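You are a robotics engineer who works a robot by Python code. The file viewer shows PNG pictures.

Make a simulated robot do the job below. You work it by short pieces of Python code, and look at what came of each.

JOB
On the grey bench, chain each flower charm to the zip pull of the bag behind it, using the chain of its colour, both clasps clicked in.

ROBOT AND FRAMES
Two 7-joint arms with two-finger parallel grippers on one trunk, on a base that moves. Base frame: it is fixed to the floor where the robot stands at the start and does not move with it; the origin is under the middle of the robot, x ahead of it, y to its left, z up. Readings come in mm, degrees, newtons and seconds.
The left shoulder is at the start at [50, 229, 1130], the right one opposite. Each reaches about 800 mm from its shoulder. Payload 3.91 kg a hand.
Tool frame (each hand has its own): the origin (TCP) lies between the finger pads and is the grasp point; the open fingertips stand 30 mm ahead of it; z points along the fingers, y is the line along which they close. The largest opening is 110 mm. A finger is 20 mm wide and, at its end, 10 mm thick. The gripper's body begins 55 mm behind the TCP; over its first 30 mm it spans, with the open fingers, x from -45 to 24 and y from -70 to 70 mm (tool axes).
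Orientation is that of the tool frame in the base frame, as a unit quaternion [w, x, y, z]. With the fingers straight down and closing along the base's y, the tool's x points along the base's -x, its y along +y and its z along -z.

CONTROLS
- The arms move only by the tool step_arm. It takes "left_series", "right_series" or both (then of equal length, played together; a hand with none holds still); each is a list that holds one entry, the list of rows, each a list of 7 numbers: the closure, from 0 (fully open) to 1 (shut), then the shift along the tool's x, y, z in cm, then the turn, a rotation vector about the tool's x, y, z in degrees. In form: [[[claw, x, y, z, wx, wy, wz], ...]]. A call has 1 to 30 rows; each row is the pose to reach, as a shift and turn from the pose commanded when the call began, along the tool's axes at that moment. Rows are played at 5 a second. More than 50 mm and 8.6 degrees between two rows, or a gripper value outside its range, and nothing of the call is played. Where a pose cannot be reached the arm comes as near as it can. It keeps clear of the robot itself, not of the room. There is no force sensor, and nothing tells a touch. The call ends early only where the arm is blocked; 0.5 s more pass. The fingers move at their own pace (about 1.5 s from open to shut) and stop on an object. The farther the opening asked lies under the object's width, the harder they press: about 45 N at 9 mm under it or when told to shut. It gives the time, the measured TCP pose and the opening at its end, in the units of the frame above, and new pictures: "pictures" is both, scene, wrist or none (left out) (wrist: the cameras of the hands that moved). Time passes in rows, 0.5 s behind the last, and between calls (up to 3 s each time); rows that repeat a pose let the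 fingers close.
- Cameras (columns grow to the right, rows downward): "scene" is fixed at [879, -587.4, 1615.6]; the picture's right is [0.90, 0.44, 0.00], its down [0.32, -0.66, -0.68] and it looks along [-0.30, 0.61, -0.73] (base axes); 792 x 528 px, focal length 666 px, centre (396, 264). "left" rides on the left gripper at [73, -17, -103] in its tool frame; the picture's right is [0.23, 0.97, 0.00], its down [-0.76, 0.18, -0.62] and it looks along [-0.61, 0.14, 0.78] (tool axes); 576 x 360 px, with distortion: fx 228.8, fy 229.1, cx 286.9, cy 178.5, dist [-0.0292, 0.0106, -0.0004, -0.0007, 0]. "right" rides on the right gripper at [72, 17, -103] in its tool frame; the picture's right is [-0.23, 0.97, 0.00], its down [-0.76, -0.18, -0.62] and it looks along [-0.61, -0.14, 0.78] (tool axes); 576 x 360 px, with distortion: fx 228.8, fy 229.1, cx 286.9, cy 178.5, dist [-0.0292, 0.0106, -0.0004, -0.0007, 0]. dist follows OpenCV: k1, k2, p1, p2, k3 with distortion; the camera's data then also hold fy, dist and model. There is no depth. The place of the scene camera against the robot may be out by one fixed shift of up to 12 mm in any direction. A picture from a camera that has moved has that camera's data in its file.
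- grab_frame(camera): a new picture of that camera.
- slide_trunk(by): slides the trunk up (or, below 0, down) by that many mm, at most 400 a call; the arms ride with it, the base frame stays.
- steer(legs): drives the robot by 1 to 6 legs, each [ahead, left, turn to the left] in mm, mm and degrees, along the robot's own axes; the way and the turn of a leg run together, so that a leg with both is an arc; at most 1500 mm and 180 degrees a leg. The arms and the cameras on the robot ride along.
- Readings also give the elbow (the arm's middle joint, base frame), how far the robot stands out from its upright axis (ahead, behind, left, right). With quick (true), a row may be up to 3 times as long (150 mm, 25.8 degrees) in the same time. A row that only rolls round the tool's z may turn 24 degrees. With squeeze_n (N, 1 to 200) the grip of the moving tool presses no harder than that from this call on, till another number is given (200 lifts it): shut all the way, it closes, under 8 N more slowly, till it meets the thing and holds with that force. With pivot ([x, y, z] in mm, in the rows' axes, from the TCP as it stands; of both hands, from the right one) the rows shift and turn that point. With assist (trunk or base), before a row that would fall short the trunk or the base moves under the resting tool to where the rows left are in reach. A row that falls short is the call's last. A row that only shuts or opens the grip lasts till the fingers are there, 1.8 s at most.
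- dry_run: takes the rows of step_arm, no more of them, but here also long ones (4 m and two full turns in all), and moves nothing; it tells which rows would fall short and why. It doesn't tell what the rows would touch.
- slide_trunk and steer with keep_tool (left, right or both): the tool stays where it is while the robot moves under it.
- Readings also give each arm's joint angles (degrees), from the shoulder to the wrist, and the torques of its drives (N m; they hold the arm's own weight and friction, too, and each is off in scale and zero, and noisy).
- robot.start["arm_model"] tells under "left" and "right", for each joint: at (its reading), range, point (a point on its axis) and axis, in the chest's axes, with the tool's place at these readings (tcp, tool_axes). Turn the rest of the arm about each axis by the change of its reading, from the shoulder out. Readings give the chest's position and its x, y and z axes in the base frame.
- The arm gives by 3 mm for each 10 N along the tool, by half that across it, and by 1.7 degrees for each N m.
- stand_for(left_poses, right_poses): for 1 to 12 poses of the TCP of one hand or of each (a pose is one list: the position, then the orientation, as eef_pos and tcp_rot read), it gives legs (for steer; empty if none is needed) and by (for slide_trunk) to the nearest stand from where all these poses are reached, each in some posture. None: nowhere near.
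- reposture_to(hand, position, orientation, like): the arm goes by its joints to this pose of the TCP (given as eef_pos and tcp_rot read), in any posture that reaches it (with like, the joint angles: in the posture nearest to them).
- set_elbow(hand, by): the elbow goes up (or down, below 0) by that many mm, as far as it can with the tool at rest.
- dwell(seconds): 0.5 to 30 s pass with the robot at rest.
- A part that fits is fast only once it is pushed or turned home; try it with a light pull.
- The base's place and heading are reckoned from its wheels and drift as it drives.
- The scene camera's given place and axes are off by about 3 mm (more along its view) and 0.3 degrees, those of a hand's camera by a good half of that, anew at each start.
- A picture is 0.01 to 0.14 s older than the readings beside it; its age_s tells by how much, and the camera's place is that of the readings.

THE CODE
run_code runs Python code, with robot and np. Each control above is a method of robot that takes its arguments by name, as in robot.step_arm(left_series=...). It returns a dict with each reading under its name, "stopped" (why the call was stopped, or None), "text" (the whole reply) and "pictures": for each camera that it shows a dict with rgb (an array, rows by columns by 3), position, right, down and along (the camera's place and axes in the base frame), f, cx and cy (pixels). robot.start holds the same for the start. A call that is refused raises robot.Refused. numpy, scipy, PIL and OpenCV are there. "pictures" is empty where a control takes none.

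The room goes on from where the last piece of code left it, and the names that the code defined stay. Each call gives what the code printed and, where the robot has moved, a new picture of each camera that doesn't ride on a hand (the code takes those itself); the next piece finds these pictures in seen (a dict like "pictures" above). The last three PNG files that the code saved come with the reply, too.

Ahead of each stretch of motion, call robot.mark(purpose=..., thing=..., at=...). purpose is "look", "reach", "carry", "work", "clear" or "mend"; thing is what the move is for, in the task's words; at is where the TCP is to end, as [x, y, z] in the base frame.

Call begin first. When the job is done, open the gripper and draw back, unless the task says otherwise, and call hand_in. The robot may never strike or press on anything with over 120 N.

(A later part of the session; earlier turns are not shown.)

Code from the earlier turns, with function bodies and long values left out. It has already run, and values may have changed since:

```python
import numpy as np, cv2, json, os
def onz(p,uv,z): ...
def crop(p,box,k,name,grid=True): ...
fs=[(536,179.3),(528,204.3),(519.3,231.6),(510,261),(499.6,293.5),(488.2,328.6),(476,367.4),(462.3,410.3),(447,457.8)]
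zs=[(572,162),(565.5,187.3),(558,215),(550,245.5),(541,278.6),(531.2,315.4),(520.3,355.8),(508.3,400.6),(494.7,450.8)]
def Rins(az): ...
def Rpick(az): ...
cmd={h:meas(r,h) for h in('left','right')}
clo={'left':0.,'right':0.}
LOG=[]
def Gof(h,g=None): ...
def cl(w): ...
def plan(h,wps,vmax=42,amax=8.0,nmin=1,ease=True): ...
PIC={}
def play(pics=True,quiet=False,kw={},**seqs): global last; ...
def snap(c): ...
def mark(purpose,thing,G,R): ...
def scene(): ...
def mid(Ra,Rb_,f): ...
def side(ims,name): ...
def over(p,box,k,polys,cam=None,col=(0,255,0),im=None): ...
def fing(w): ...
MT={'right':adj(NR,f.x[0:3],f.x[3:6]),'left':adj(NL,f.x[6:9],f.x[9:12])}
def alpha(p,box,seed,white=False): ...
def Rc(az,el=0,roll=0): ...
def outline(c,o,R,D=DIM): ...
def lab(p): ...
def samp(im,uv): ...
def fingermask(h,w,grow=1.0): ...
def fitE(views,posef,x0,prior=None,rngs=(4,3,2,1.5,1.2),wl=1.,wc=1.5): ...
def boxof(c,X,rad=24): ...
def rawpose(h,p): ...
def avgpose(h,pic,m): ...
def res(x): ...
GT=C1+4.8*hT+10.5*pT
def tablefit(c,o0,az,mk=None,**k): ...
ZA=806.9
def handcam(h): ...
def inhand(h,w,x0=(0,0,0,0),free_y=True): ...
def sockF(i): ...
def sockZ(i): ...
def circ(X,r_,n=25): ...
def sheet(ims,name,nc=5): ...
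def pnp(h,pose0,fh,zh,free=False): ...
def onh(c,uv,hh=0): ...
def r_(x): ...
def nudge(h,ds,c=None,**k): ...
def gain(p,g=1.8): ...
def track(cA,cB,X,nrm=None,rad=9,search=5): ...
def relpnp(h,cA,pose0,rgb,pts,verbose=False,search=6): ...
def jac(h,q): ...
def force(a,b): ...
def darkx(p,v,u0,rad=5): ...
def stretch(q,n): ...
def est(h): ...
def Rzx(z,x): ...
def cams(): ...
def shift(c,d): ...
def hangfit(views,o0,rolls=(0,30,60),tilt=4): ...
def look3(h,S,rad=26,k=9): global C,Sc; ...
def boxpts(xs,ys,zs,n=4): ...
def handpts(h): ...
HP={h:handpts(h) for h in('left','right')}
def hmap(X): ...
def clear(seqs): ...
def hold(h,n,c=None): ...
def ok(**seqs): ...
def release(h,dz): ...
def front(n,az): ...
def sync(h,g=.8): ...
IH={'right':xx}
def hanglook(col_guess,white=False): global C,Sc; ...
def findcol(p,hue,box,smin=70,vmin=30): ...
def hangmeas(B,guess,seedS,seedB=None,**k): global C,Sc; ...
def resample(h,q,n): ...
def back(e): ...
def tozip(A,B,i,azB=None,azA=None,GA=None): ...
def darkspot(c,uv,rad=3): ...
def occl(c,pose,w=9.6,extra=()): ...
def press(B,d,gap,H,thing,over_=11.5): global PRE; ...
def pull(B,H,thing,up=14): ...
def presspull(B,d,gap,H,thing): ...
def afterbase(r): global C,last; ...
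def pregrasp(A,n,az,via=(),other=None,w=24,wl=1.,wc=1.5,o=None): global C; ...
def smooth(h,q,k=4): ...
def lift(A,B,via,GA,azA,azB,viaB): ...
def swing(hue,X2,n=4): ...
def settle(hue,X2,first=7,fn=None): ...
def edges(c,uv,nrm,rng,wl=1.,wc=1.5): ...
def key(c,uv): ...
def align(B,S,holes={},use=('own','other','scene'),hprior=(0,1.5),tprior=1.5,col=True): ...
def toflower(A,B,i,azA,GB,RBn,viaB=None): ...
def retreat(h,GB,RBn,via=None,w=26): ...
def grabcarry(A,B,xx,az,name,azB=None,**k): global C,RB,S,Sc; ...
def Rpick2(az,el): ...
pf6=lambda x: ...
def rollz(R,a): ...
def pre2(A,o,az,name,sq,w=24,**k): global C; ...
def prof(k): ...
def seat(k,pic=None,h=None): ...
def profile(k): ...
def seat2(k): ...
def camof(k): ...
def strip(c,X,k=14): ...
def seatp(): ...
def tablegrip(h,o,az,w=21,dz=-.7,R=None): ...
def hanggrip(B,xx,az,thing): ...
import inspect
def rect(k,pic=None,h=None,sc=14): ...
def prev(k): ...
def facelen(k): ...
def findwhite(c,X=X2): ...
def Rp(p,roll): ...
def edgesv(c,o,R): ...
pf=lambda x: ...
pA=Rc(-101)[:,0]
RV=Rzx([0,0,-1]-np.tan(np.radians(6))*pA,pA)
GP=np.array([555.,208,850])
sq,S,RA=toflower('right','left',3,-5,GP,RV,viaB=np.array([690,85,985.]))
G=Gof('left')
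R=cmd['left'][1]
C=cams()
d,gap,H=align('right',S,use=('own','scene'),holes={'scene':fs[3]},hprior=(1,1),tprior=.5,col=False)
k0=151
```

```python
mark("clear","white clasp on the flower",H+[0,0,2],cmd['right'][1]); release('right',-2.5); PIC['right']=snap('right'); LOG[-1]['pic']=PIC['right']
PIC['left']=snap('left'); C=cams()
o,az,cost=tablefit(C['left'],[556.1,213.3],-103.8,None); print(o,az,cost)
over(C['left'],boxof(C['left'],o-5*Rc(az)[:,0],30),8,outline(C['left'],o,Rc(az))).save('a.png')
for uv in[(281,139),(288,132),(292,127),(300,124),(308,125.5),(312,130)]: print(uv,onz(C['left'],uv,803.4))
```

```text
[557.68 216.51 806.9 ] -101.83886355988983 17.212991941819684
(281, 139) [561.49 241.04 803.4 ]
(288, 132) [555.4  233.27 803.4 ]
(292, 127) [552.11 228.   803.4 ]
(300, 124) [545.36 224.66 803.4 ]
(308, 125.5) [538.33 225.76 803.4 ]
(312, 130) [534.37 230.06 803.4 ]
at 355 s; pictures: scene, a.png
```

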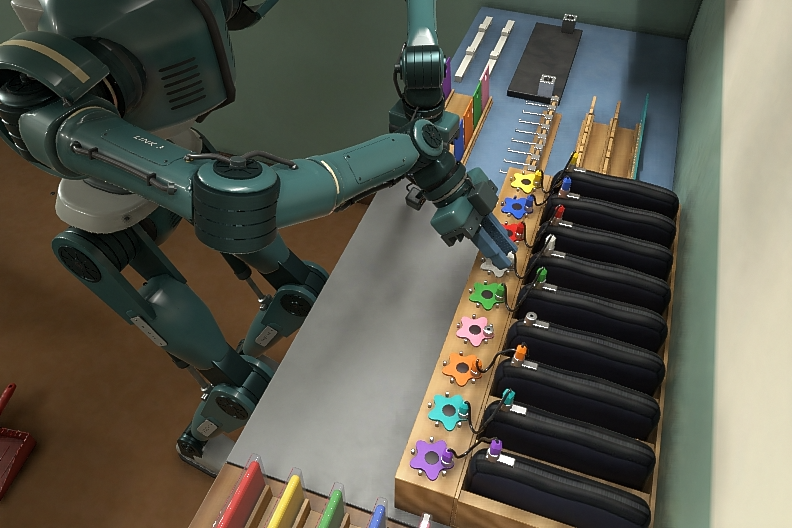

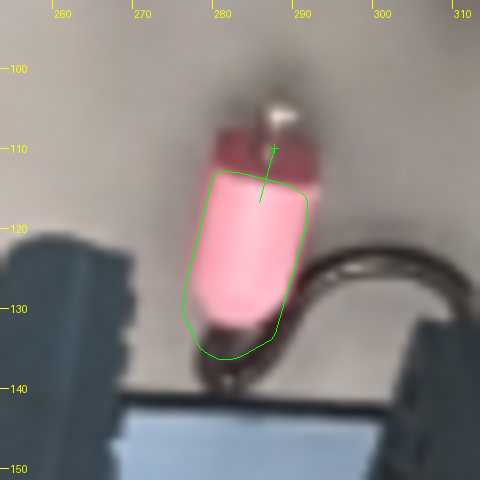

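```python
b=onz(C['left'],(288.2,105.6),ZA); print('ball',b)
o,az,cost=tablefit(C['left'],b-5.2*Rc(-103)[:,0],-103,None,rngs=(1.5,1.5,1.2)); print(o,az,cost)
p,R_=est('left'); Gm=p+R_@GT; print(Gm,Gof('left'))
Gt=np.r_[(o+0.5*Rc(az)[:,0])[:2],800.8]
tips=[]
for sy in(-1,1):
    P=np.array([[x_,sy*y_,30] for x_,y_ in((-10,10),(10,10),(10,20),(-10,20),(-10,10))])@RV.T+Gt-RV@GT; tips.append(P)
print(tips[0][:,2])
over(C['left'],boxof(C['left'],o-5*Rc(az)[:,0],40),8,outline(C['left'],o,Rc(az))+tips).save('a.png')
```

```text
ball [556.19 206.5  806.9 ]
[557.1  211.95 806.9 ] -99.788357608252 9.36906674858027
[556.88 207.72 848.63] [555. 208. 850.]
[805.94 803.85 803.85 805.94 805.94]
at 355 s; pictures: a.png
```

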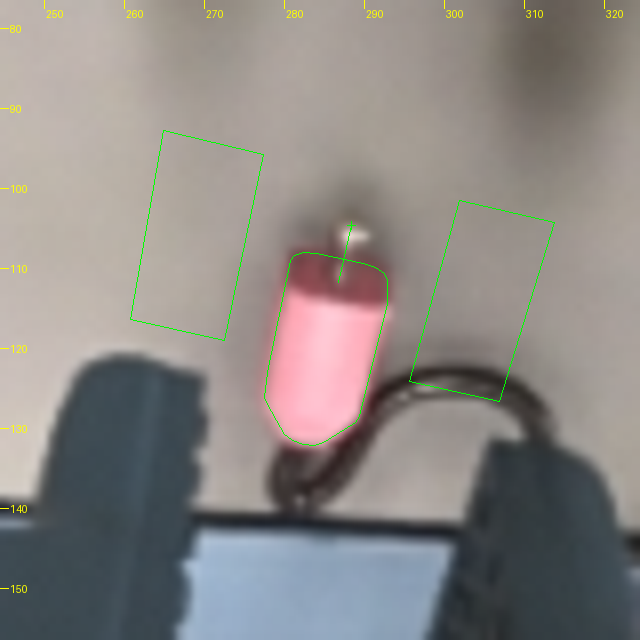

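```python
sync('left',.5); Gt=np.r_[(o+1.3*Rc(az)[:,0]+(Gof('left')-Gm))[:2],800.6+(Gof('left')-Gm)[2]*.5]; print(Gt)
qr=retreat('right',[630,-165,945],Rins(12),via=np.array([680,-60,950.]))
ql=plan('left',[(Gt+[0,0,14],RV,cl(20)),(Gt,RV,cl(19))],vmax=14); ql=hold('left',max(0,len(qr)-len(ql)))+ql; ql+=[(ql[-1][0],RV,cl(6))]
if ok(left=ql,right=qr):
    mark("reach","pink chain's clasp",Gt,RV); play(left=ql,right=qr); C=cams()
    side([crop(gain(C['left'],1.2),(230,90,340,200),6,None),crop(gain(scene(),1.2),(380,120,480,220),6,None)],'a.png')
```

```text
Traceback (most recent call last):
  File "code36", line 3, in est
    L=[l for l in LOG if l['h']==h][-1]; return avgpose(h,L['pic'],L['meas'])
                                                ~~~~~~~^^^^^^^^^^^^^^^^^^^^^^
  File "code17", line 9, in avgpose
    a,Ra=rawpose(h,pic); return (a+m[0])/2, mid(Ra,m[1],.4)
         ~~~~~~~^^^^^^^
  File "code17", line 6, in rawpose
    N=nomcam(h); R=np.c_[p['right'],p['down'],p['along']]@np.c_[N['right'],N['down'],N['along']].T
  File "code14", line 6, in nomcam
    return dict(position=np.array([72.5,16.8*sg,-103.3]),right=ri,down=np.cross(al,ri),along=al,f=228.8,fy=229.1,cx=286.9,cy=178.5,dist=P['dist'])
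                                                                                                                                        ~^^^^^^^^
IndexError: only integers, slices (`:`), ellipsis (`...`), numpy.newaxis (`None`) and integer or boolean arrays are valid indices
at 355 s; pictures: none, as the robot has not moved
```

```python
import dis,types,builtins
def gl(code):
    s={i.argval for i in dis.get_instructions(code) if i.opname=='LOAD_GLOBAL'}
    for c in code.co_consts:
        if isinstance(c,types.CodeType): s|=gl(c)
    return s
used={}
for k_,f_ in list(globals().items()):
    if isinstance(f_,types.FunctionType) and f_.__code__.co_filename.startswith('code'):
        for g_ in gl(f_.__code__):
            if not hasattr(builtins,g_) and not callable(globals().get(g_)): used.setdefault(g_,[]).append(k_)
print({k_:v_[:4] for k_,v_ in used.items()})
P=dict(dist=PIC['left']['dist']); print(P, MT['left']['dist'])
```

```text
{'cv2': ['ray', 'lab', 'findcol', 'darkspot'], 'np': ['ray', 'proj', 'tri', 'adj'], 'Image': ['crop', 'show', 'side', 'sheet'], 'SCADJ': ['res', 'scene', 'r_'], 'zo': ['res'], 'ks': ['res'], 'fo': ['res'], 'OB': ['res'], 'zs': ['res', 'r_', 'grabcarry'], 'fs': ['res', 'r_'], 'VW': ['res'], 'nn': ['res'], 'AM': ['fk', 'ik', 'test'], 'GT': ['test', 'Gof', 'plan', 'mark'], 'Rb': ['toB', 'meas', 'play', 'mark'], 'cmd': ['Gof', 'plan', 'rows', 'play'], 'clo': ['plan', 'play', 'nudge', 'hold'], 'robot': ['dry', 'play', 'snap', 'mark'], 'PIC': ['play', 'handcam', 'cams', 'look3'], 'LOG': ['play', 'force', 'est', 'press'], 'P': ['nomcam'], 'ImageDraw': ['over', 'rect'], 'MT': ['camat', 'fingermask', 'handcam', 'align'], 'DIM': ['pf', 'tablefit', 'inhand', 'hangfit'], 'KEY': ['edges', 'align'], 'ZA': ['tablefit', 'front'], 'pT': ['inhand',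 'tablegrip', 'hanggrip', 'back'], 'hT': ['inhand', 'onh', 'hanggrip', 'align'], 'RH': ['inhand', 'hanggrip', 'align'], 'SP': ['sockF', 'sockZ'], 'S0B': ['r_'], 'C': ['look3', 'hanglook', 'hangmeas', 'align'], 'Sc': ['look3', 'hanglook', 'hangmeas', 'align'], 'itertools': ['boxpts'], 'HP': ['clear'], 'MAP': ['front'], 'PG': ['tablegrip', 'hanggrip'], 'IH': ['tablegrip', 'hanggrip', 'align', 'press'], 'PRE': ['press', 'pull'], 'RB': ['grabcarry'], 'S': ['grabcarry'], 'cols': ['grabcarry'], 'types': ['gl'], 'dis': ['gl']}
{'dist': array([-0.03,  0.01, -0.  , -0.  ,  0.  ])} [-0.03  0.01 -0.   -0.    0.  ]
at 355 s; pictures: none, as the robot has not moved
```

```python
print(np.array(P['dist'])*100)
sync('left',.5); Gt=np.r_[(o+1.3*Rc(az)[:,0]+(Gof('left')-Gm))[:2],800.6+(Gof('left')-Gm)[2]*.5]; print(Gt,Gof('left'),Gm)
qr=retreat('right',[630,-165,945],Rins(12),via=np.array([680,-60,950.]))
ql=plan('left',[(Gt+[0,0,14],RV,cl(20)),(Gt,RV,cl(19))],vmax=14); ql=hold('left',max(0,len(qr)-len(ql)))+ql; ql+=[(ql[-1][0],RV,cl(6))]
if ok(left=ql,right=qr):
    mark("reach","pink chain's clasp",Gt,RV); play(left=ql,right=qr); C=cams()
    side([crop(gain(C['left'],1.2),(230,90,340,200),6,None),crop(gain(scene(),1.2),(380,120,480,220),6,None)],'a.png')
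```

```text
[-2.92  1.06 -0.04 -0.07  0.  ]
[555.94 210.8  800.94] [555.94 207.86 849.31] [556.88 207.72 848.63]
{'left': 10, 'right': 9} every row is in reach {'left': (27, 8), 'right': (34, 0), 'hands': (38, 0)}
#156 left t=357.8 G=[555.94 210.8  800.94] err=[ 0.57 -0.59 -0.77] rot=[ 0.05 -0.19  0.01] w=9.7 q=[  83   39 -102  107 -103   81  -30] elb=[ 435.  456. 1101.] chz=1134.1
#157 right t=357.8 G=[ 630. -165.  945.] err=[-1.03 -0.21  0.36] rot=[-0.01 -0.18 -0.08] w=25.5 q=[ 103   65 -111  130 -134   56 -111] elb=[ 326. -453. 1159.] chz=1134.1
at 358 s; pictures: scene, a.png
```

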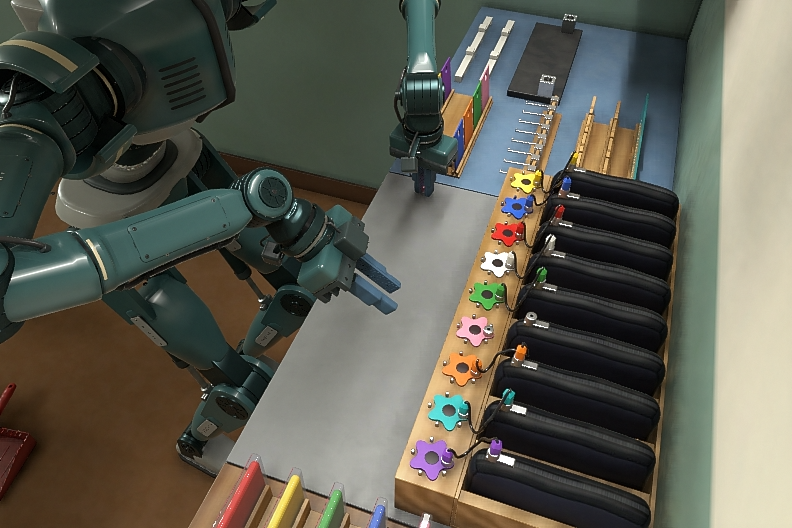

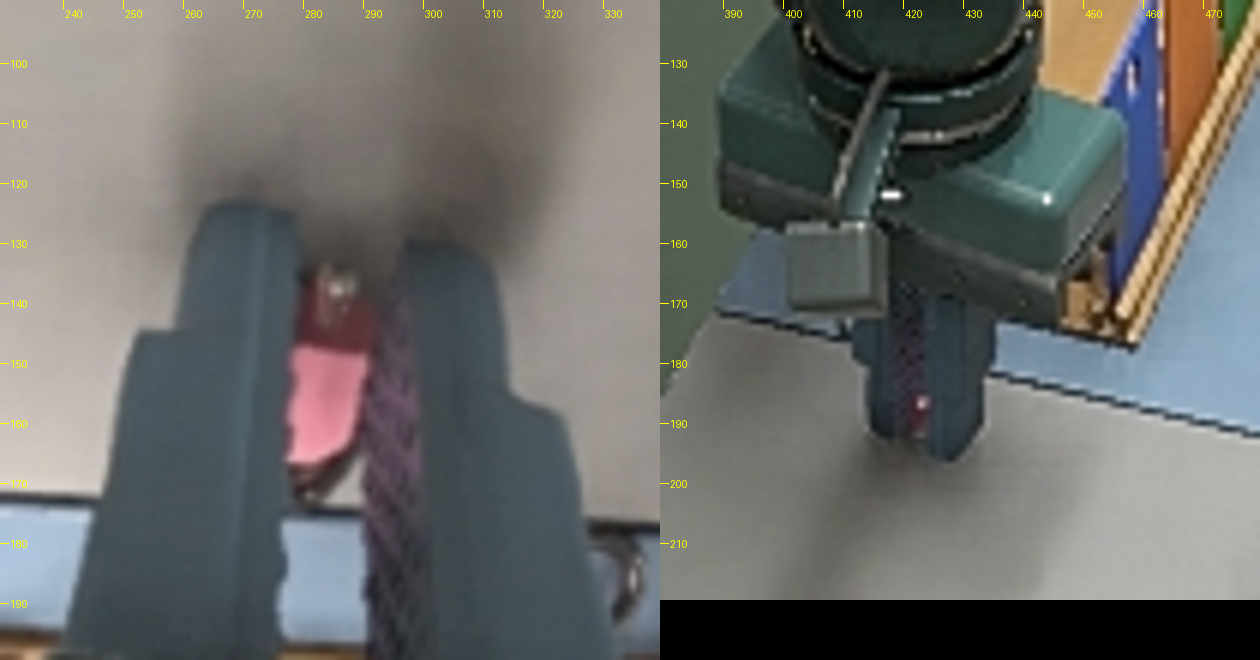

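```python
G0=Gof('left'); RV2=Rzx([0,0,-1]-np.tan(np.radians(6))*Rc(-88)[:,0],Rc(-88)[:,0]); GD=np.array([590,35,801.6])
ql=plan('left',[(G0+[0,-6,12],RV,cl(6)),(np.array([575,130,822.]),mid(RV,RV2,.6),cl(6)),(GD+[-1,10,10],RV2,cl(6)),(GD,RV2,cl(6))],vmax=24)
if ok(left=ql):
    mark("carry","pink chain, drawn clear of the cards",GD,RV2); play(left=ql); C=cams()
    side([crop(gain(C['left'],1.2),(230,90,340,220),5,None),crop(gain(scene(),1.2),(370,140,480,290),4,None)],'a.png')
```

```text
{'left': 10} every row is in reach {'left': (28, 9), 'hands': (71, 9)}
#158 left t=360.2 G=[590.   35.  801.6] err=[-1.12 -0.95 -1.23] rot=[-0.08 -0.21 -0.08] w=9.7 q=[ 82   6 -99  79 -98  84 -14] elb=[ 490.  291. 1085.] chz=1133.9
at 360 s; pictures: scene, a.png
```

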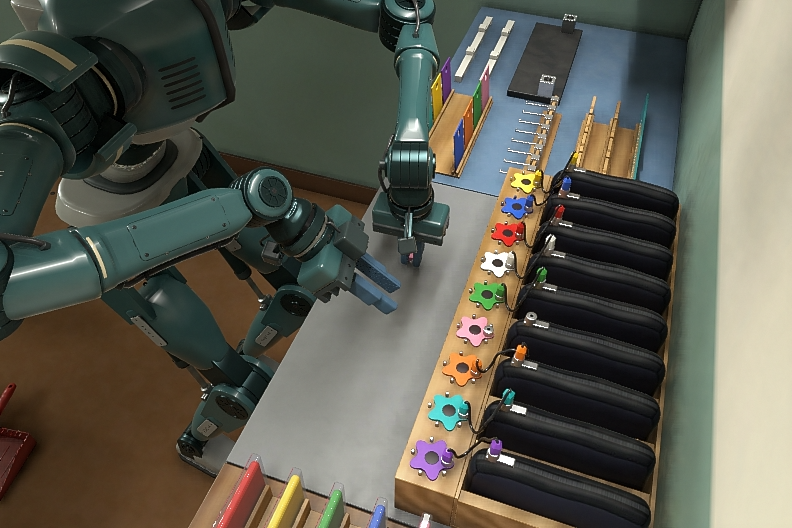

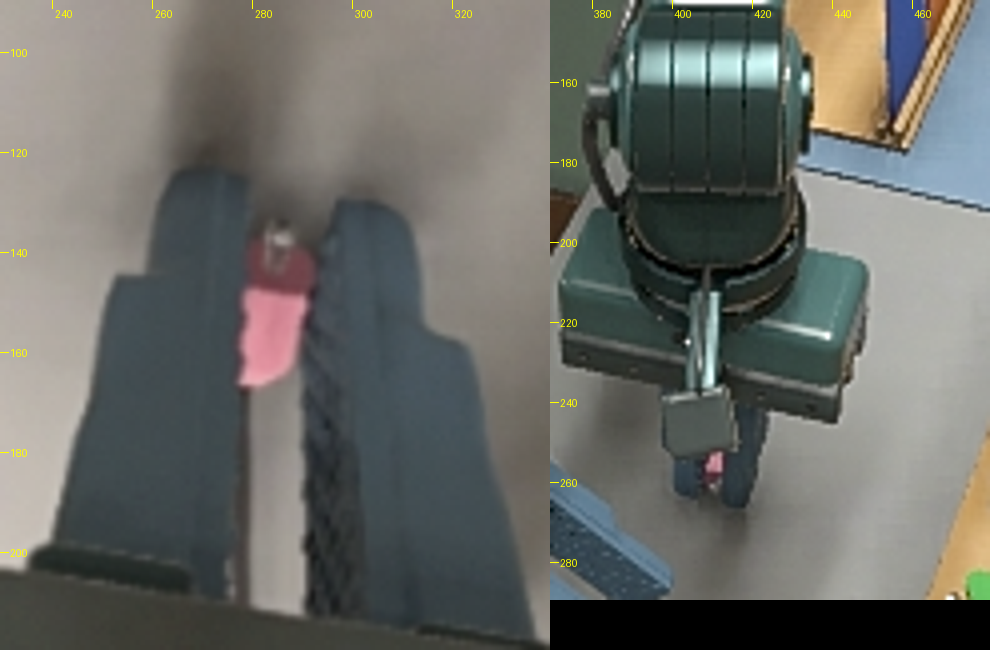

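```python
G0=Gof('left'); oP=np.array([589,36,ZA]); RP=Rpick(-88)
ql=[(cmd['left'][0],RV2,cl(22))]; clo['left']=cl(22)
ql+=plan('left',[(G0+[0,0,12],mid(RV2,RP,.2),cl(22)),(oP+[.5,2,19],RP,cl(22))],vmax=14)
o,az=pre2('left',oP,-88,'pink',{'left':ql},w=22)
crop(gain(scene(),1.2),(370,140,480,290),4,'b.png')
```

```text
{'left': 9} every row is in reach {'left': (28, 0), 'hands': (71, 0)}
#159 left t=362.6 G=[589.5  38.  825.9] err=[ 0.05  0.24 -1.78] rot=[-0.09  0.09 -0.28] w=21.8 q=[ 63  36 -81  97 -85  47 -40] elb=[ 417.  444. 1016.] chz=1133.9
[589.2   37.64 806.9 ] -85.51453031170716 4.487051450449971
at 363 s; pictures: scene, a.png, b.png
```

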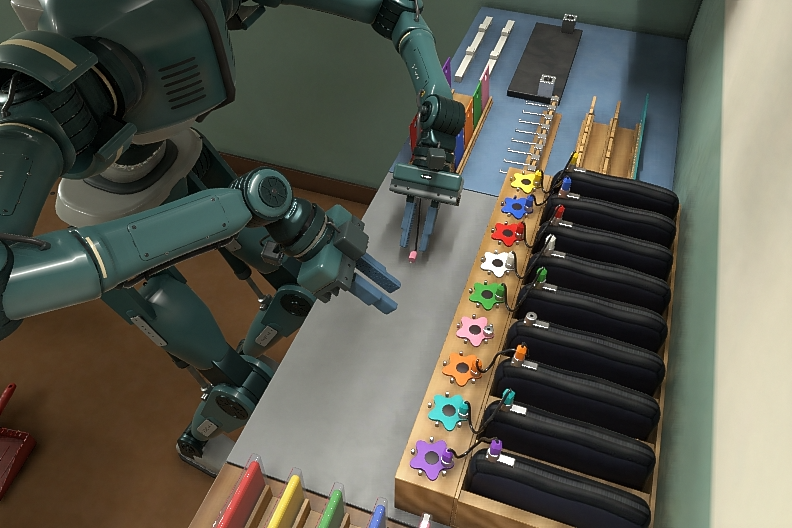

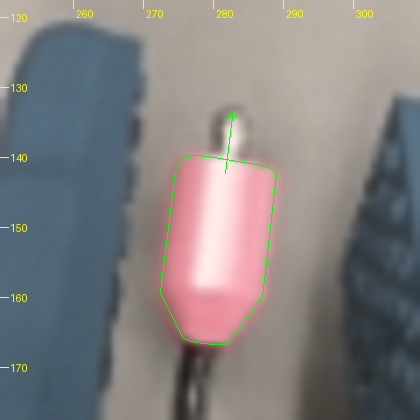

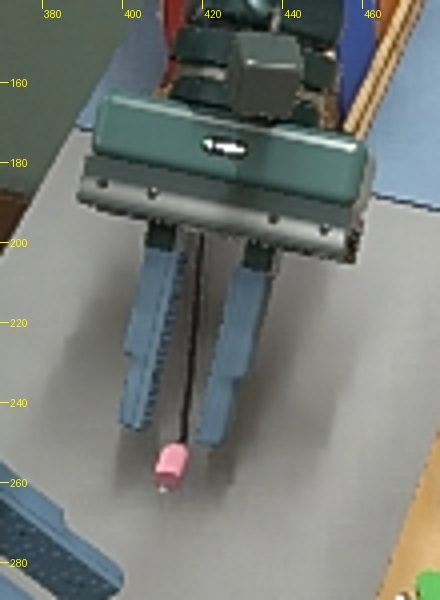

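```python
im=tablegrip('left',o,-86,w=20,dz=-.1); im.save('a.png')
sq,X2=lift('left','right',[[592,62,885],[612,112,985]],[628,112,1060],-75,5,[[600,-30,925]])
print(X2,ok(**sq))
```

```text
#160 left t=364.2 G=[589.28  39.33 806.8 ] err=[-0.15 -0.8   0.52] rot=[-0.11  0.1   0.09] w=9.6 q=[ 61  36 -82  96 -88  44 -38] elb=[ 415.  448. 1007.] chz=1133.9
in hand [ 1.77 -0.02  0.6   0.4 ] 5.381938311738002 z 806.7395291936053
{'left': 14, 'right': 14} every row is in reach {'left': (22, 0), 'right': (110, 13), 'hands': (67, 8)}
[621.92 134.7  897.6 ] True
at 364 s; pictures: scene, a.png
```

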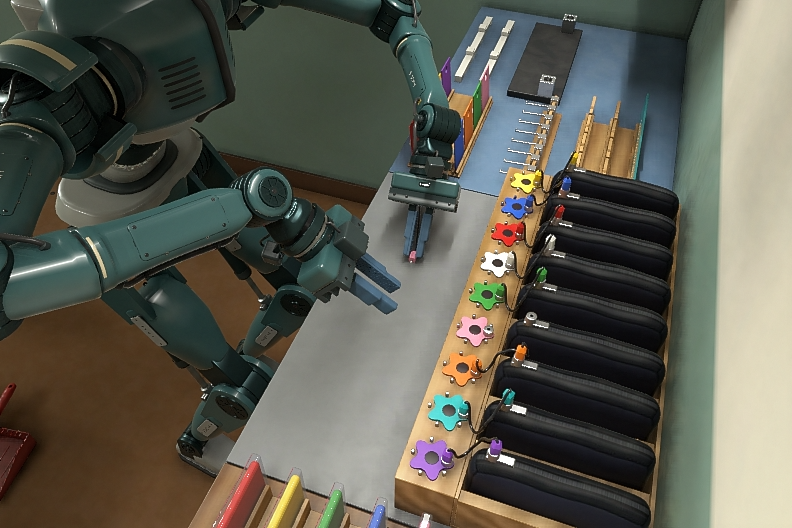

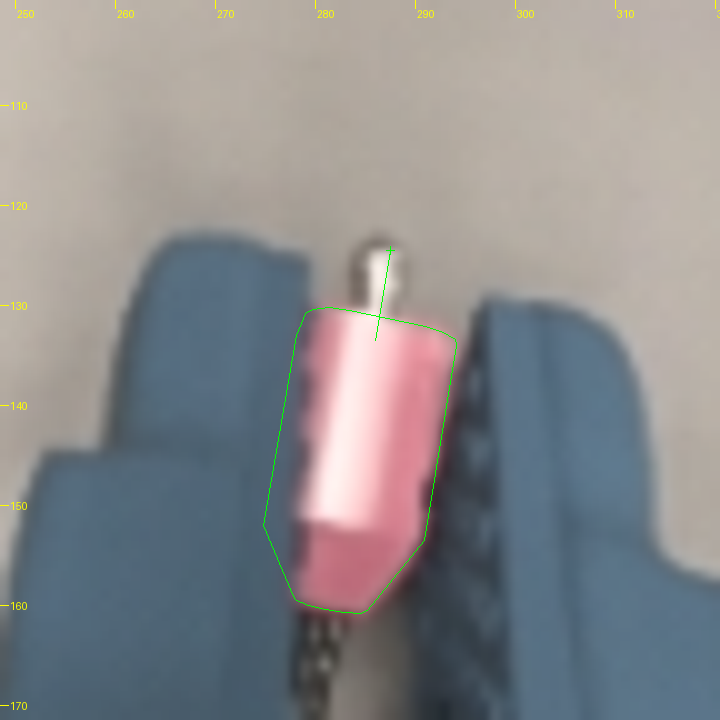

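```python
sq,X2=lift('left','right',[[583,85,880],[585,138,960]],[615,115,1060],-75,10,[[590,-20,925]])
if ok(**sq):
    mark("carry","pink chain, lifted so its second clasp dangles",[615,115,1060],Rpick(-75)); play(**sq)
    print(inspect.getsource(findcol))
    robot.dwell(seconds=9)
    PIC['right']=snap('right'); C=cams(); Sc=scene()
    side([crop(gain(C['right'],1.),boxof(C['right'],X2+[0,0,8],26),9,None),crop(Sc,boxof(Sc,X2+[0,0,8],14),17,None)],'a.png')
```

```text
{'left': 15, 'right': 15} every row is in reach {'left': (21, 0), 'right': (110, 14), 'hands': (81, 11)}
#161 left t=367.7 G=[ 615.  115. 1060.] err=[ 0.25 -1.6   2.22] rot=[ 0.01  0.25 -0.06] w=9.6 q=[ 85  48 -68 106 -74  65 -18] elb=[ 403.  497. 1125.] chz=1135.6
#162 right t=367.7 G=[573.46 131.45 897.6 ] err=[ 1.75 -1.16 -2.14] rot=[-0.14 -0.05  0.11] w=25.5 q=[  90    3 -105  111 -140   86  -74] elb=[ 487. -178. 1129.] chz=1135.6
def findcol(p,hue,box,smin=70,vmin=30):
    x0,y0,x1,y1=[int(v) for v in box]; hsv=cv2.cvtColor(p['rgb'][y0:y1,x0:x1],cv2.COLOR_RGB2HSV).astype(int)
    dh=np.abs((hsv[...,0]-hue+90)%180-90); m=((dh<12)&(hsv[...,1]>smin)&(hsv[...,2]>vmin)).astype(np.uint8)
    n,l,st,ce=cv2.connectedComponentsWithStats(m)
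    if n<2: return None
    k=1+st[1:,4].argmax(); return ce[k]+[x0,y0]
at 377 s; pictures: scene, a.png
```

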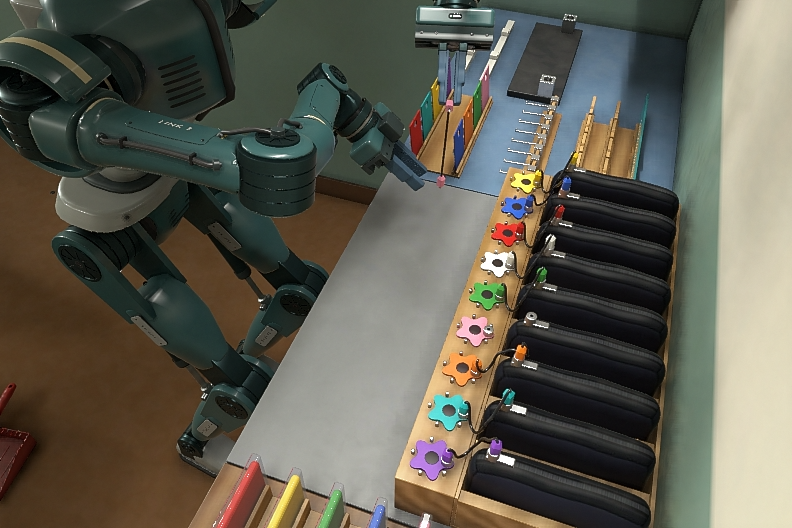

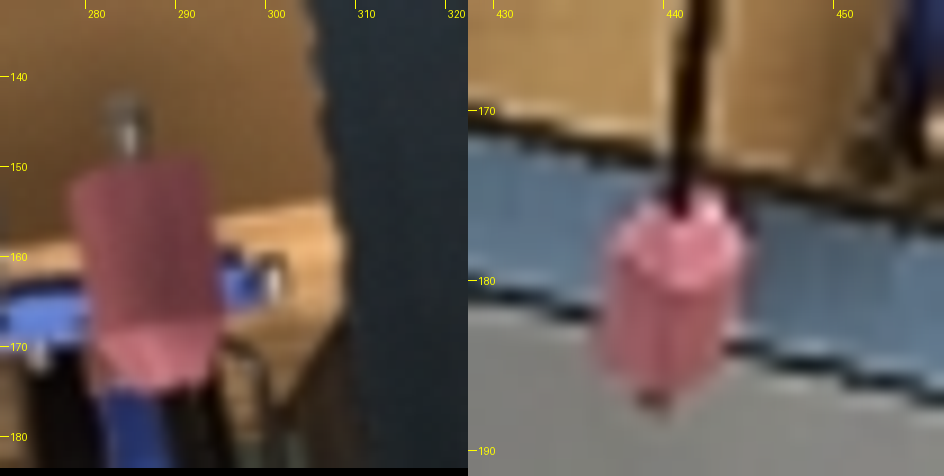

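```python
A_=np.array([findcol(c,174,boxof(c,X2+[0,0,8],20),smin=60) for c in [scene() for _ in range(5)]]); print(A_,np.ptp(A_,axis=0))
xx=hangmeas('right',X2+[0,0,8],A_.mean(0),seedB=(286.7,161.5),rolls=(-30,0,30))
o=np.array(xx[:3]); ims=[]
for roll in (-30,-15,0,15):
    R=Rp([np.tan(np.radians(xx[3])),np.tan(np.radians(xx[4])),-1],roll)
    ims+= [over(gain(C['right'],1.4),boxof(C['right'],o+[0,0,8]),9,outline(C['right'],o,R)+edgesv(C['right'],o,R))]
side(ims,'b.png')
side([over(Sc,boxof(Sc,o+[0,0,8],12),18,outline(Sc,o,Rp([0,0,-1],r_0))+edgesv(Sc,o,Rp([0,0,-1],r_0))) for r_0 in(-30,-15,0,15)],'c.png')
```

```text
[[440.62 180.83]
 [440.62 180.83]
 [440.61 180.8 ]
 [440.69 180.7 ]
 [440.63 180.74]] [0.08 0.13]
centre [606.23 128.77 906.97] [0.3, 0.3]
fit [605.67 129.35 899.42  -2.01   0.26 -28.56] 16.79005097181754
at 377 s; pictures: a.png, b.png, c.png
```

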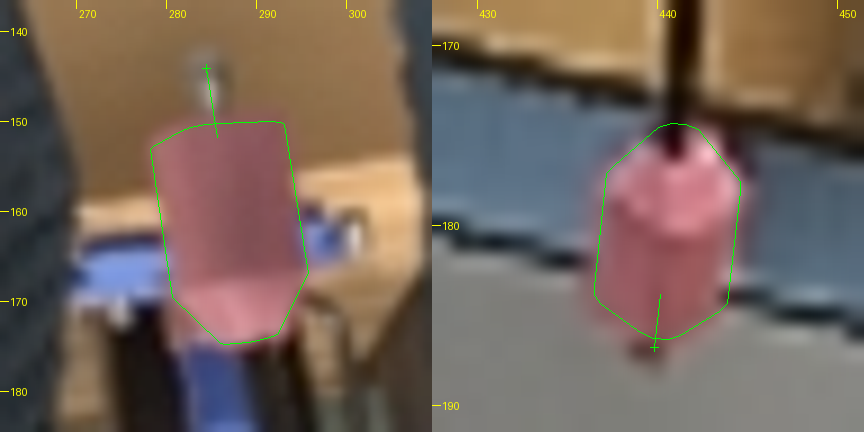

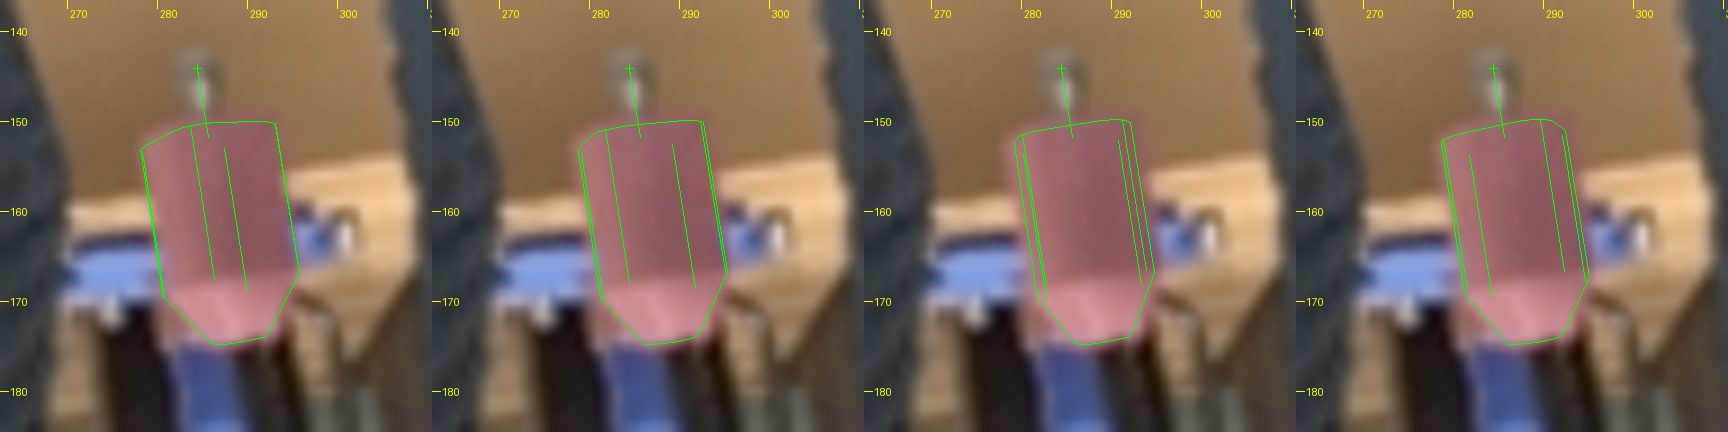

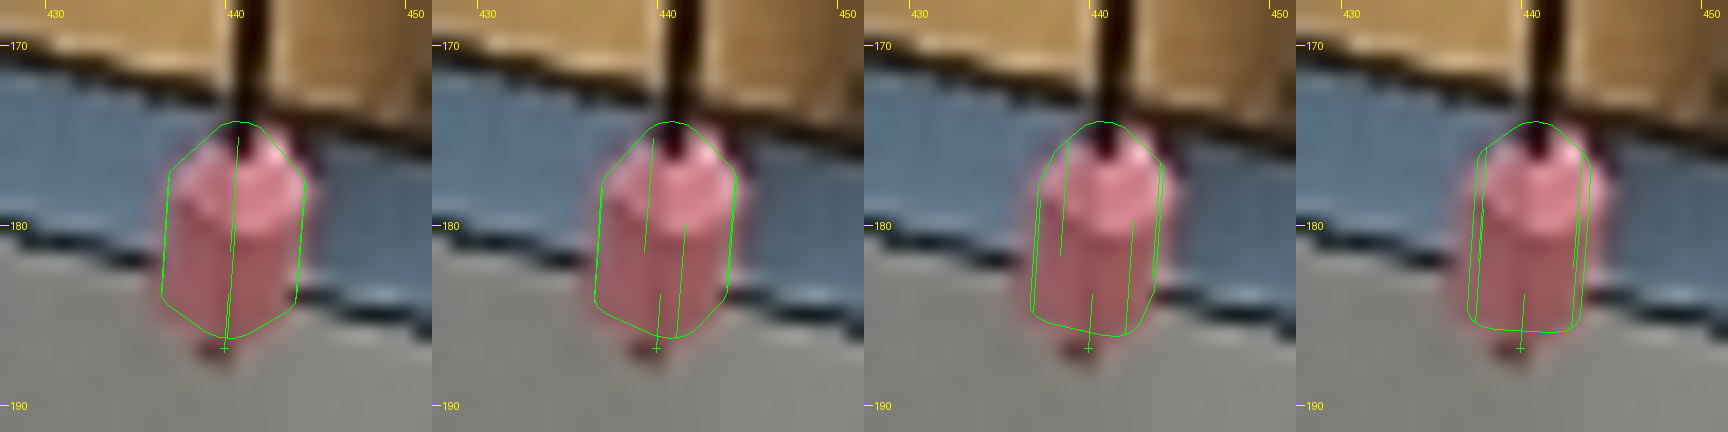

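```python
x_=hanggrip('right',xx,-17,"dangling second clasp of the pink chain"); print(LOG[-1]['w'])
if x_ is not None:
    sq,S,RB=tozip('left','right',5,azB=18,GA=sockZ(5)+[-30,86,68]); print(ok(**sq))
    print(np.round([a[0]+a[1]@GT for a in sq['right']]))
```

```text
{'right': 8} every row is in reach {'right': (110, 0), 'hands': (51, 5)}
#163 right t=379.5 G=[606.11 129.26 901.74] err=[-1.04  1.17 -0.48] rot=[ 0.21 -0.14 -0.22] w=9.7 q=[  88   -8 -102   91 -133  100  -63] elb=[ 486. -118. 1122.] chz=1135.6
in hand [ 1.8  -0.41  0.53  4.41] 17.151149510876024
9.7
span [134. 123. 113. 105. 100.  98.  97.  99. 102. 106. 111. 115. 119. 121. 118. 116. 115.]
{'left': 17, 'right': 17} every row is in reach {'left': (86, 16), 'right': (15, 16), 'hands': (37, 4)}
True
[[ 613.  121.  908.]
 [ 625.  105.  918.]
 [ 637.   89.  927.]
 [ 649.   72.  935.]
 [ 662.   54.  941.]
 [ 673.   34.  946.]
 [ 683.   14.  950.]
 [ 691.   -7.  954.]
 [ 700.  -28.  957.]
 [ 709.  -49.  960.]
 [ 718.  -70.  963.]
 [ 728.  -90.  966.]
 [ 740. -110.  968.]
 [ 756. -126.  970.]
 [ 777. -134.  971.]
 [ 794. -134.  965.]
 [ 800. -134.  962.]]
at 380 s; pictures: scene, a.png
```

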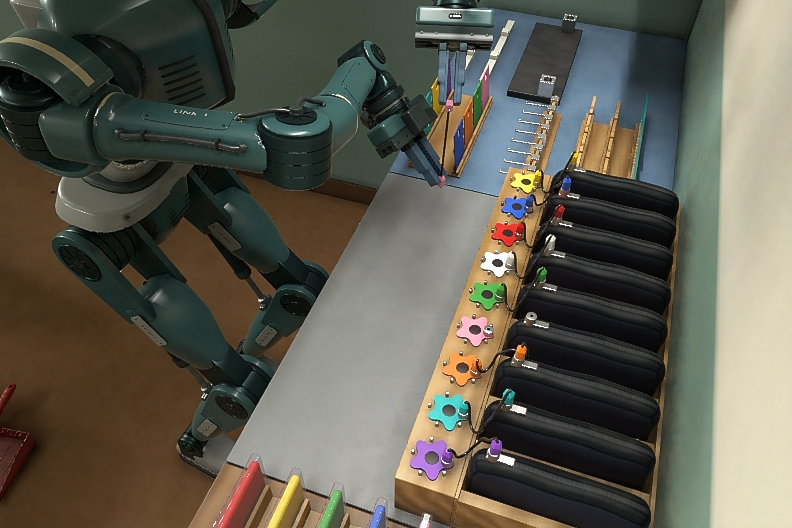

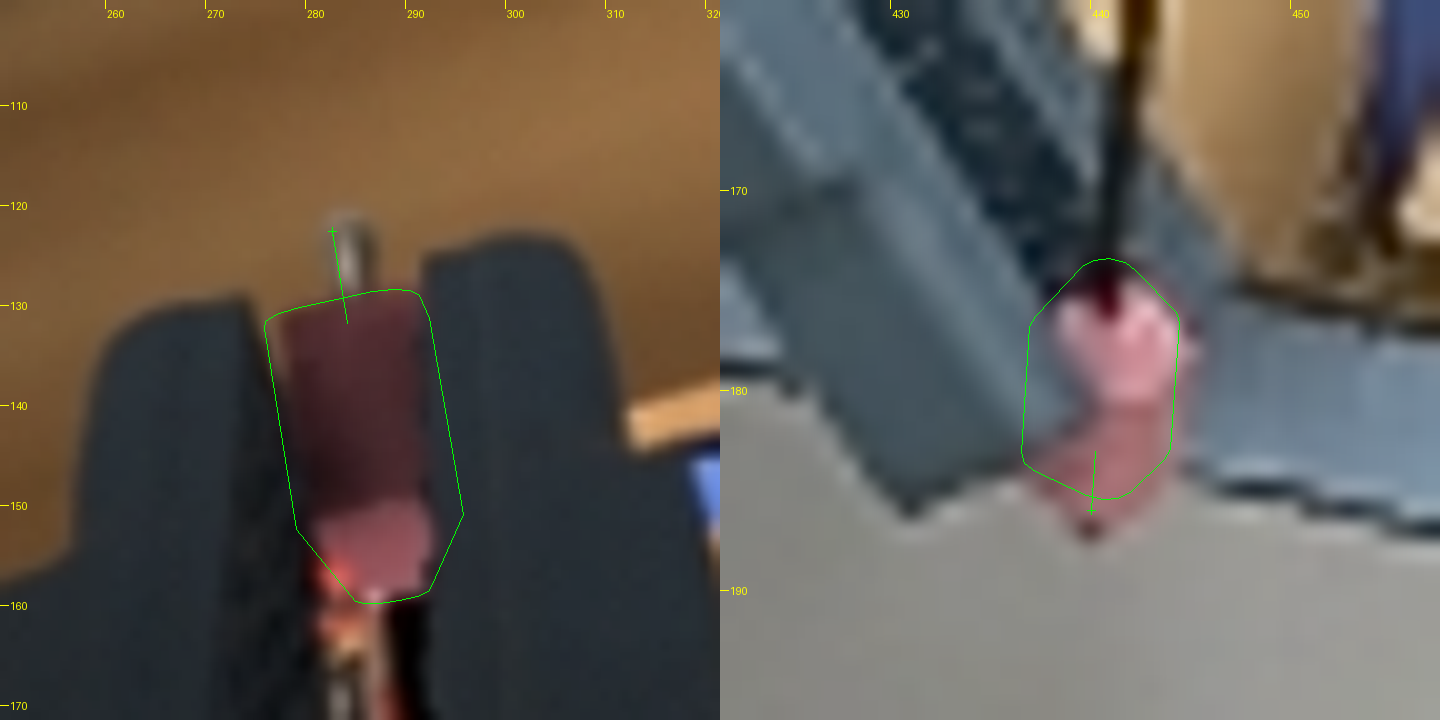

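```python
IH['right']=np.array([2.7,0,0,0])
mark("carry","pink clasp to the zip pull",S,RB); play(**sq); C=cams(); Sc=scene(); k0=len(LOG)-1
d,gap,H=align('right',S,holes={'scene':zs[5]},tprior=1,hprior=(-.5,1.2))
```

```text
#164 left t=383.8 G=[ 769.91  -47.68 1015.7 ] err=[0.47 1.2  0.12] rot=[-0.   -0.06 -0.2 ] w=9.6 q=[ 86   8 -74  54 -82  60 -29] elb=[ 494.  301. 1122.] chz=1135.9
#165 right t=383.8 G=[ 799.91 -133.68  961.9 ] err=[-0.98  0.68  1.46] rot=[-0.01  0.11 -0.01] w=9.7 q=[  96   42 -101   87 -112   44 -141] elb=[ 421. -374. 1156.] chz=1135.9
holes {'own': array([281.72, 115.46]), 'other': array([290.48,  68.57]), 'scene': array([531.2, 315.4])} H-S [ 0.81 -0.24 -0.1 ]
fit p,y,h,tilt [ 0.85  0.51 -2.24 -2.73 -0.1 ] sd [0.13 0.08 0.22 1.44] ball-hole [1.6  0.77 6.61] face gap 11.8
at 384 s; pictures: scene, a.png
```

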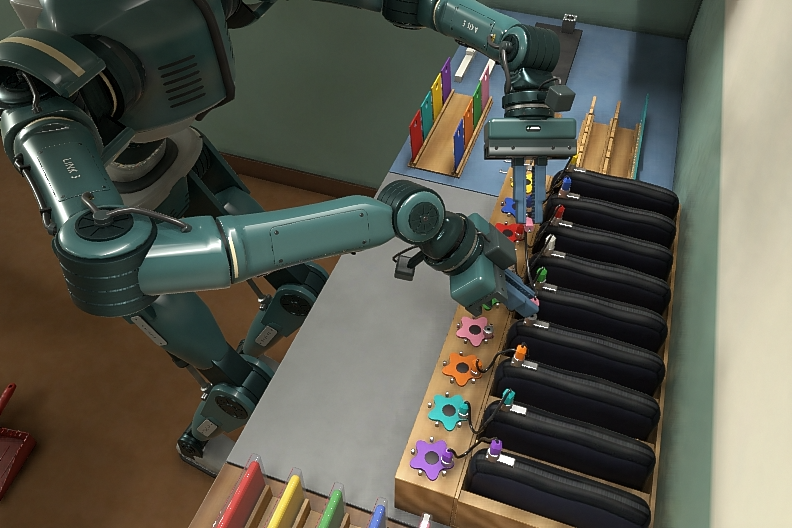

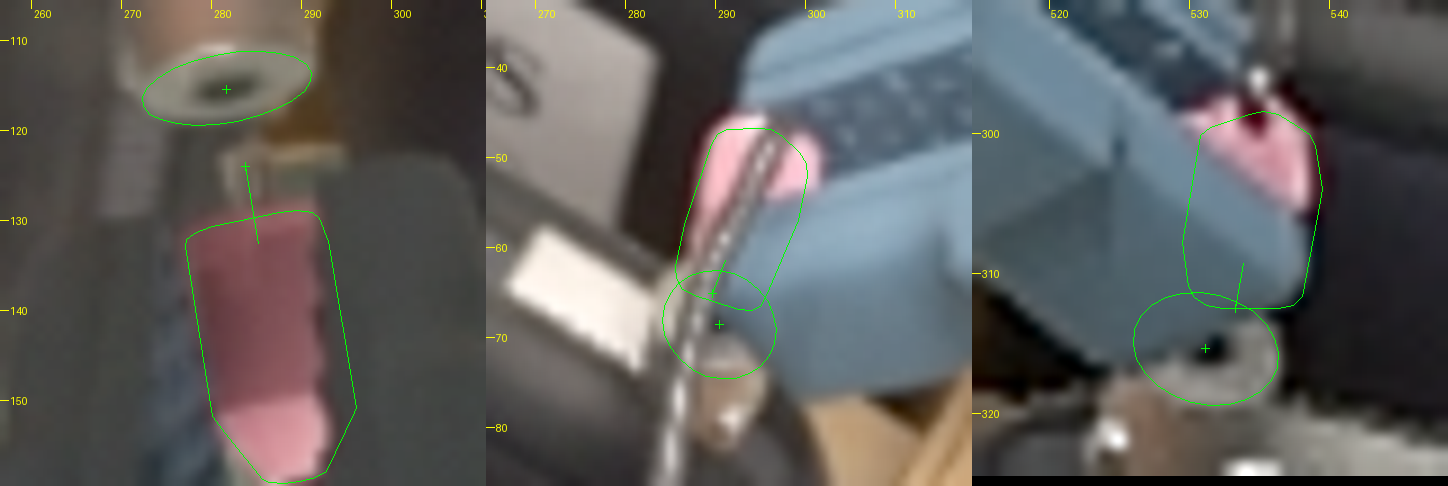

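```python
side([crop(gain(C['left'],1.4),(275,42,308,86),18,None),crop(gain(Sc,1.3),(520,292,545,325),24,None)],'b.png')
d,gap,H=align('right',S,holes={'scene':(531,315.2),'other':(289.7,67.8)},tprior=.7,hprior=(-1,1.))
```

```text
holes {'own': array([281.72, 115.46]), 'other': array([289.7,  67.8]), 'scene': array([531. , 315.2])} H-S [ 1.04 -0.24 -0.08]
fit p,y,h,tilt [ 0.64  0.46 -1.5  -0.47 -0.15] sd [0.12 0.08 0.15 0.77] ball-hole [0.45 0.53 6.8 ] face gap 12.0
at 384 s; pictures: b.png, a.png
```

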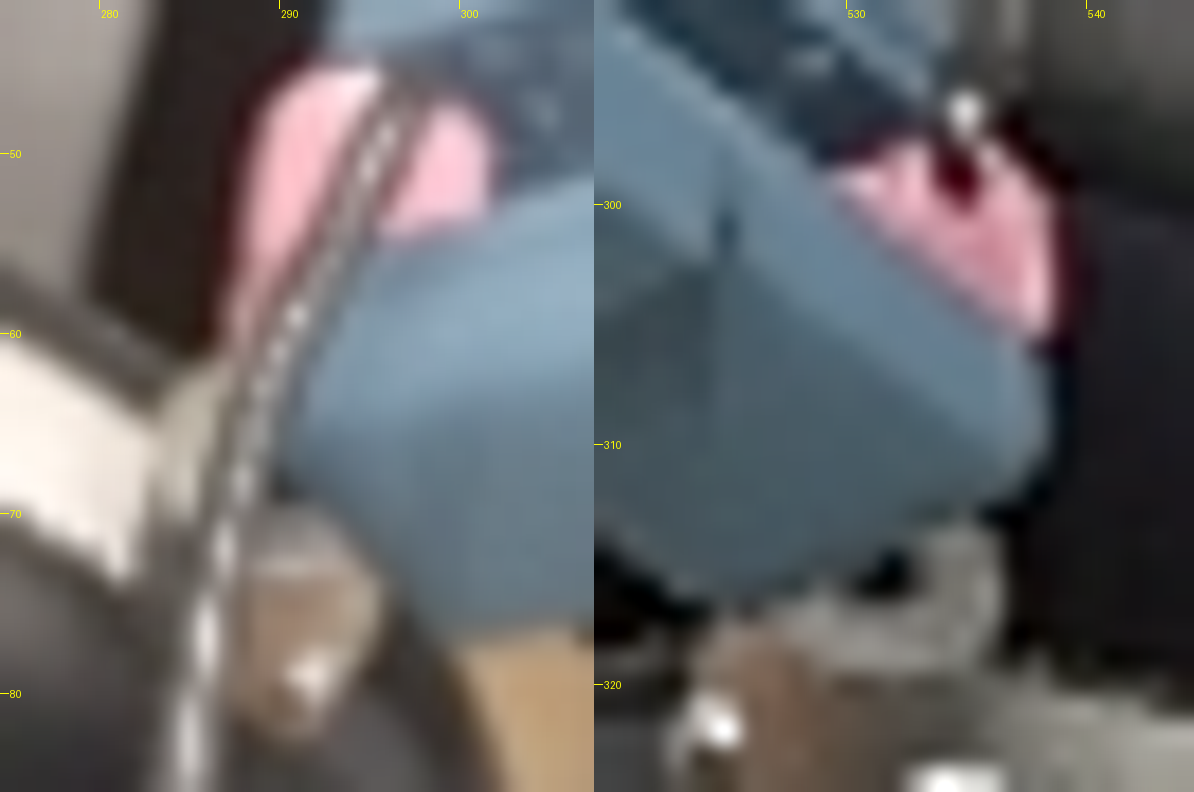

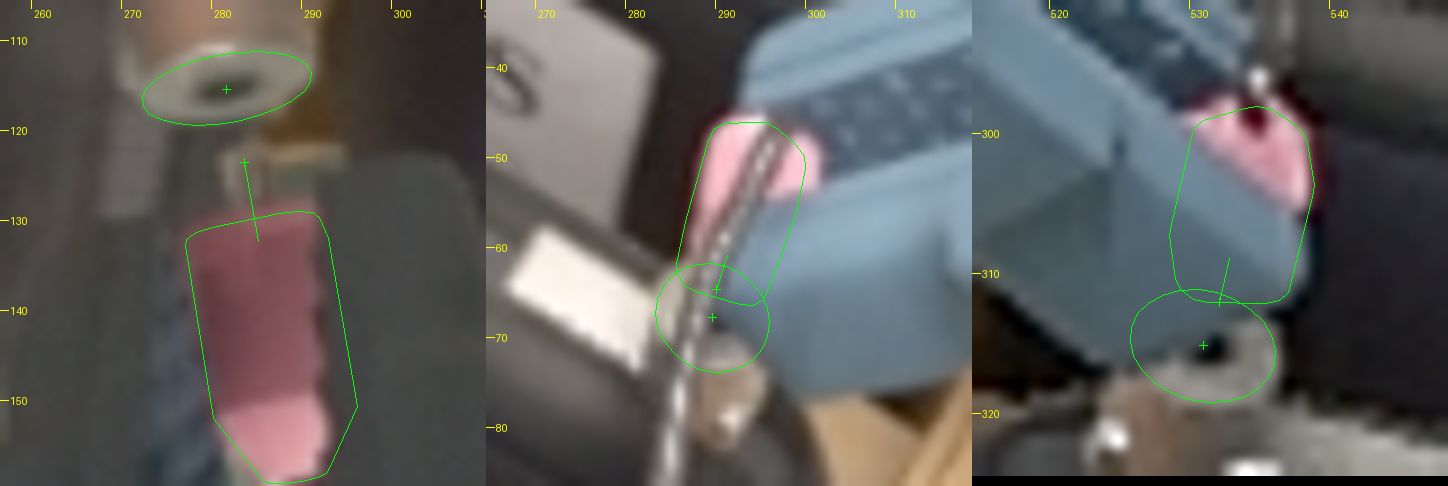

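```python
e=presspull('right',d+[0,.15,0],gap,H,"pink clasp into the zip pull"); seatp(); print(facelen(k0))
side([rect(k) for k in(k0,len(LOG)-2,len(LOG)-1,115,148)],'b.png')
```

```text
#166 right t=385.7 G=[ 799.46 -134.06  938.4 ] err=[ 0.69  1.21 11.56] rot=[ 0.43 -1.6   0.22] w=9.7 q=[  94   43 -102   88 -116   41 -139] elb=[ 418. -377. 1149.] chz=1136.8
force [ 1.1  -0.79 15.24] face-hole [-0.24  0.96  0.13]
#167 right t=386.6 G=[ 799.46 -134.06  952.4 ] err=[ 0.32  0.65 -1.44] rot=[ 0.   -0.04 -0.  ] w=9.7 q=[  95   42 -101   87 -113   43 -140] elb=[ 421. -373. 1153.] chz=1135.8
force [ 2.35  0.43 -1.88] face-hole [-1.06 -0.25  1.48]
seat [(3.93, -10.65, 14.58), (4.47, -10.66, 15.13)]
14.12
at 387 s; pictures: scene, a.png, b.png
```

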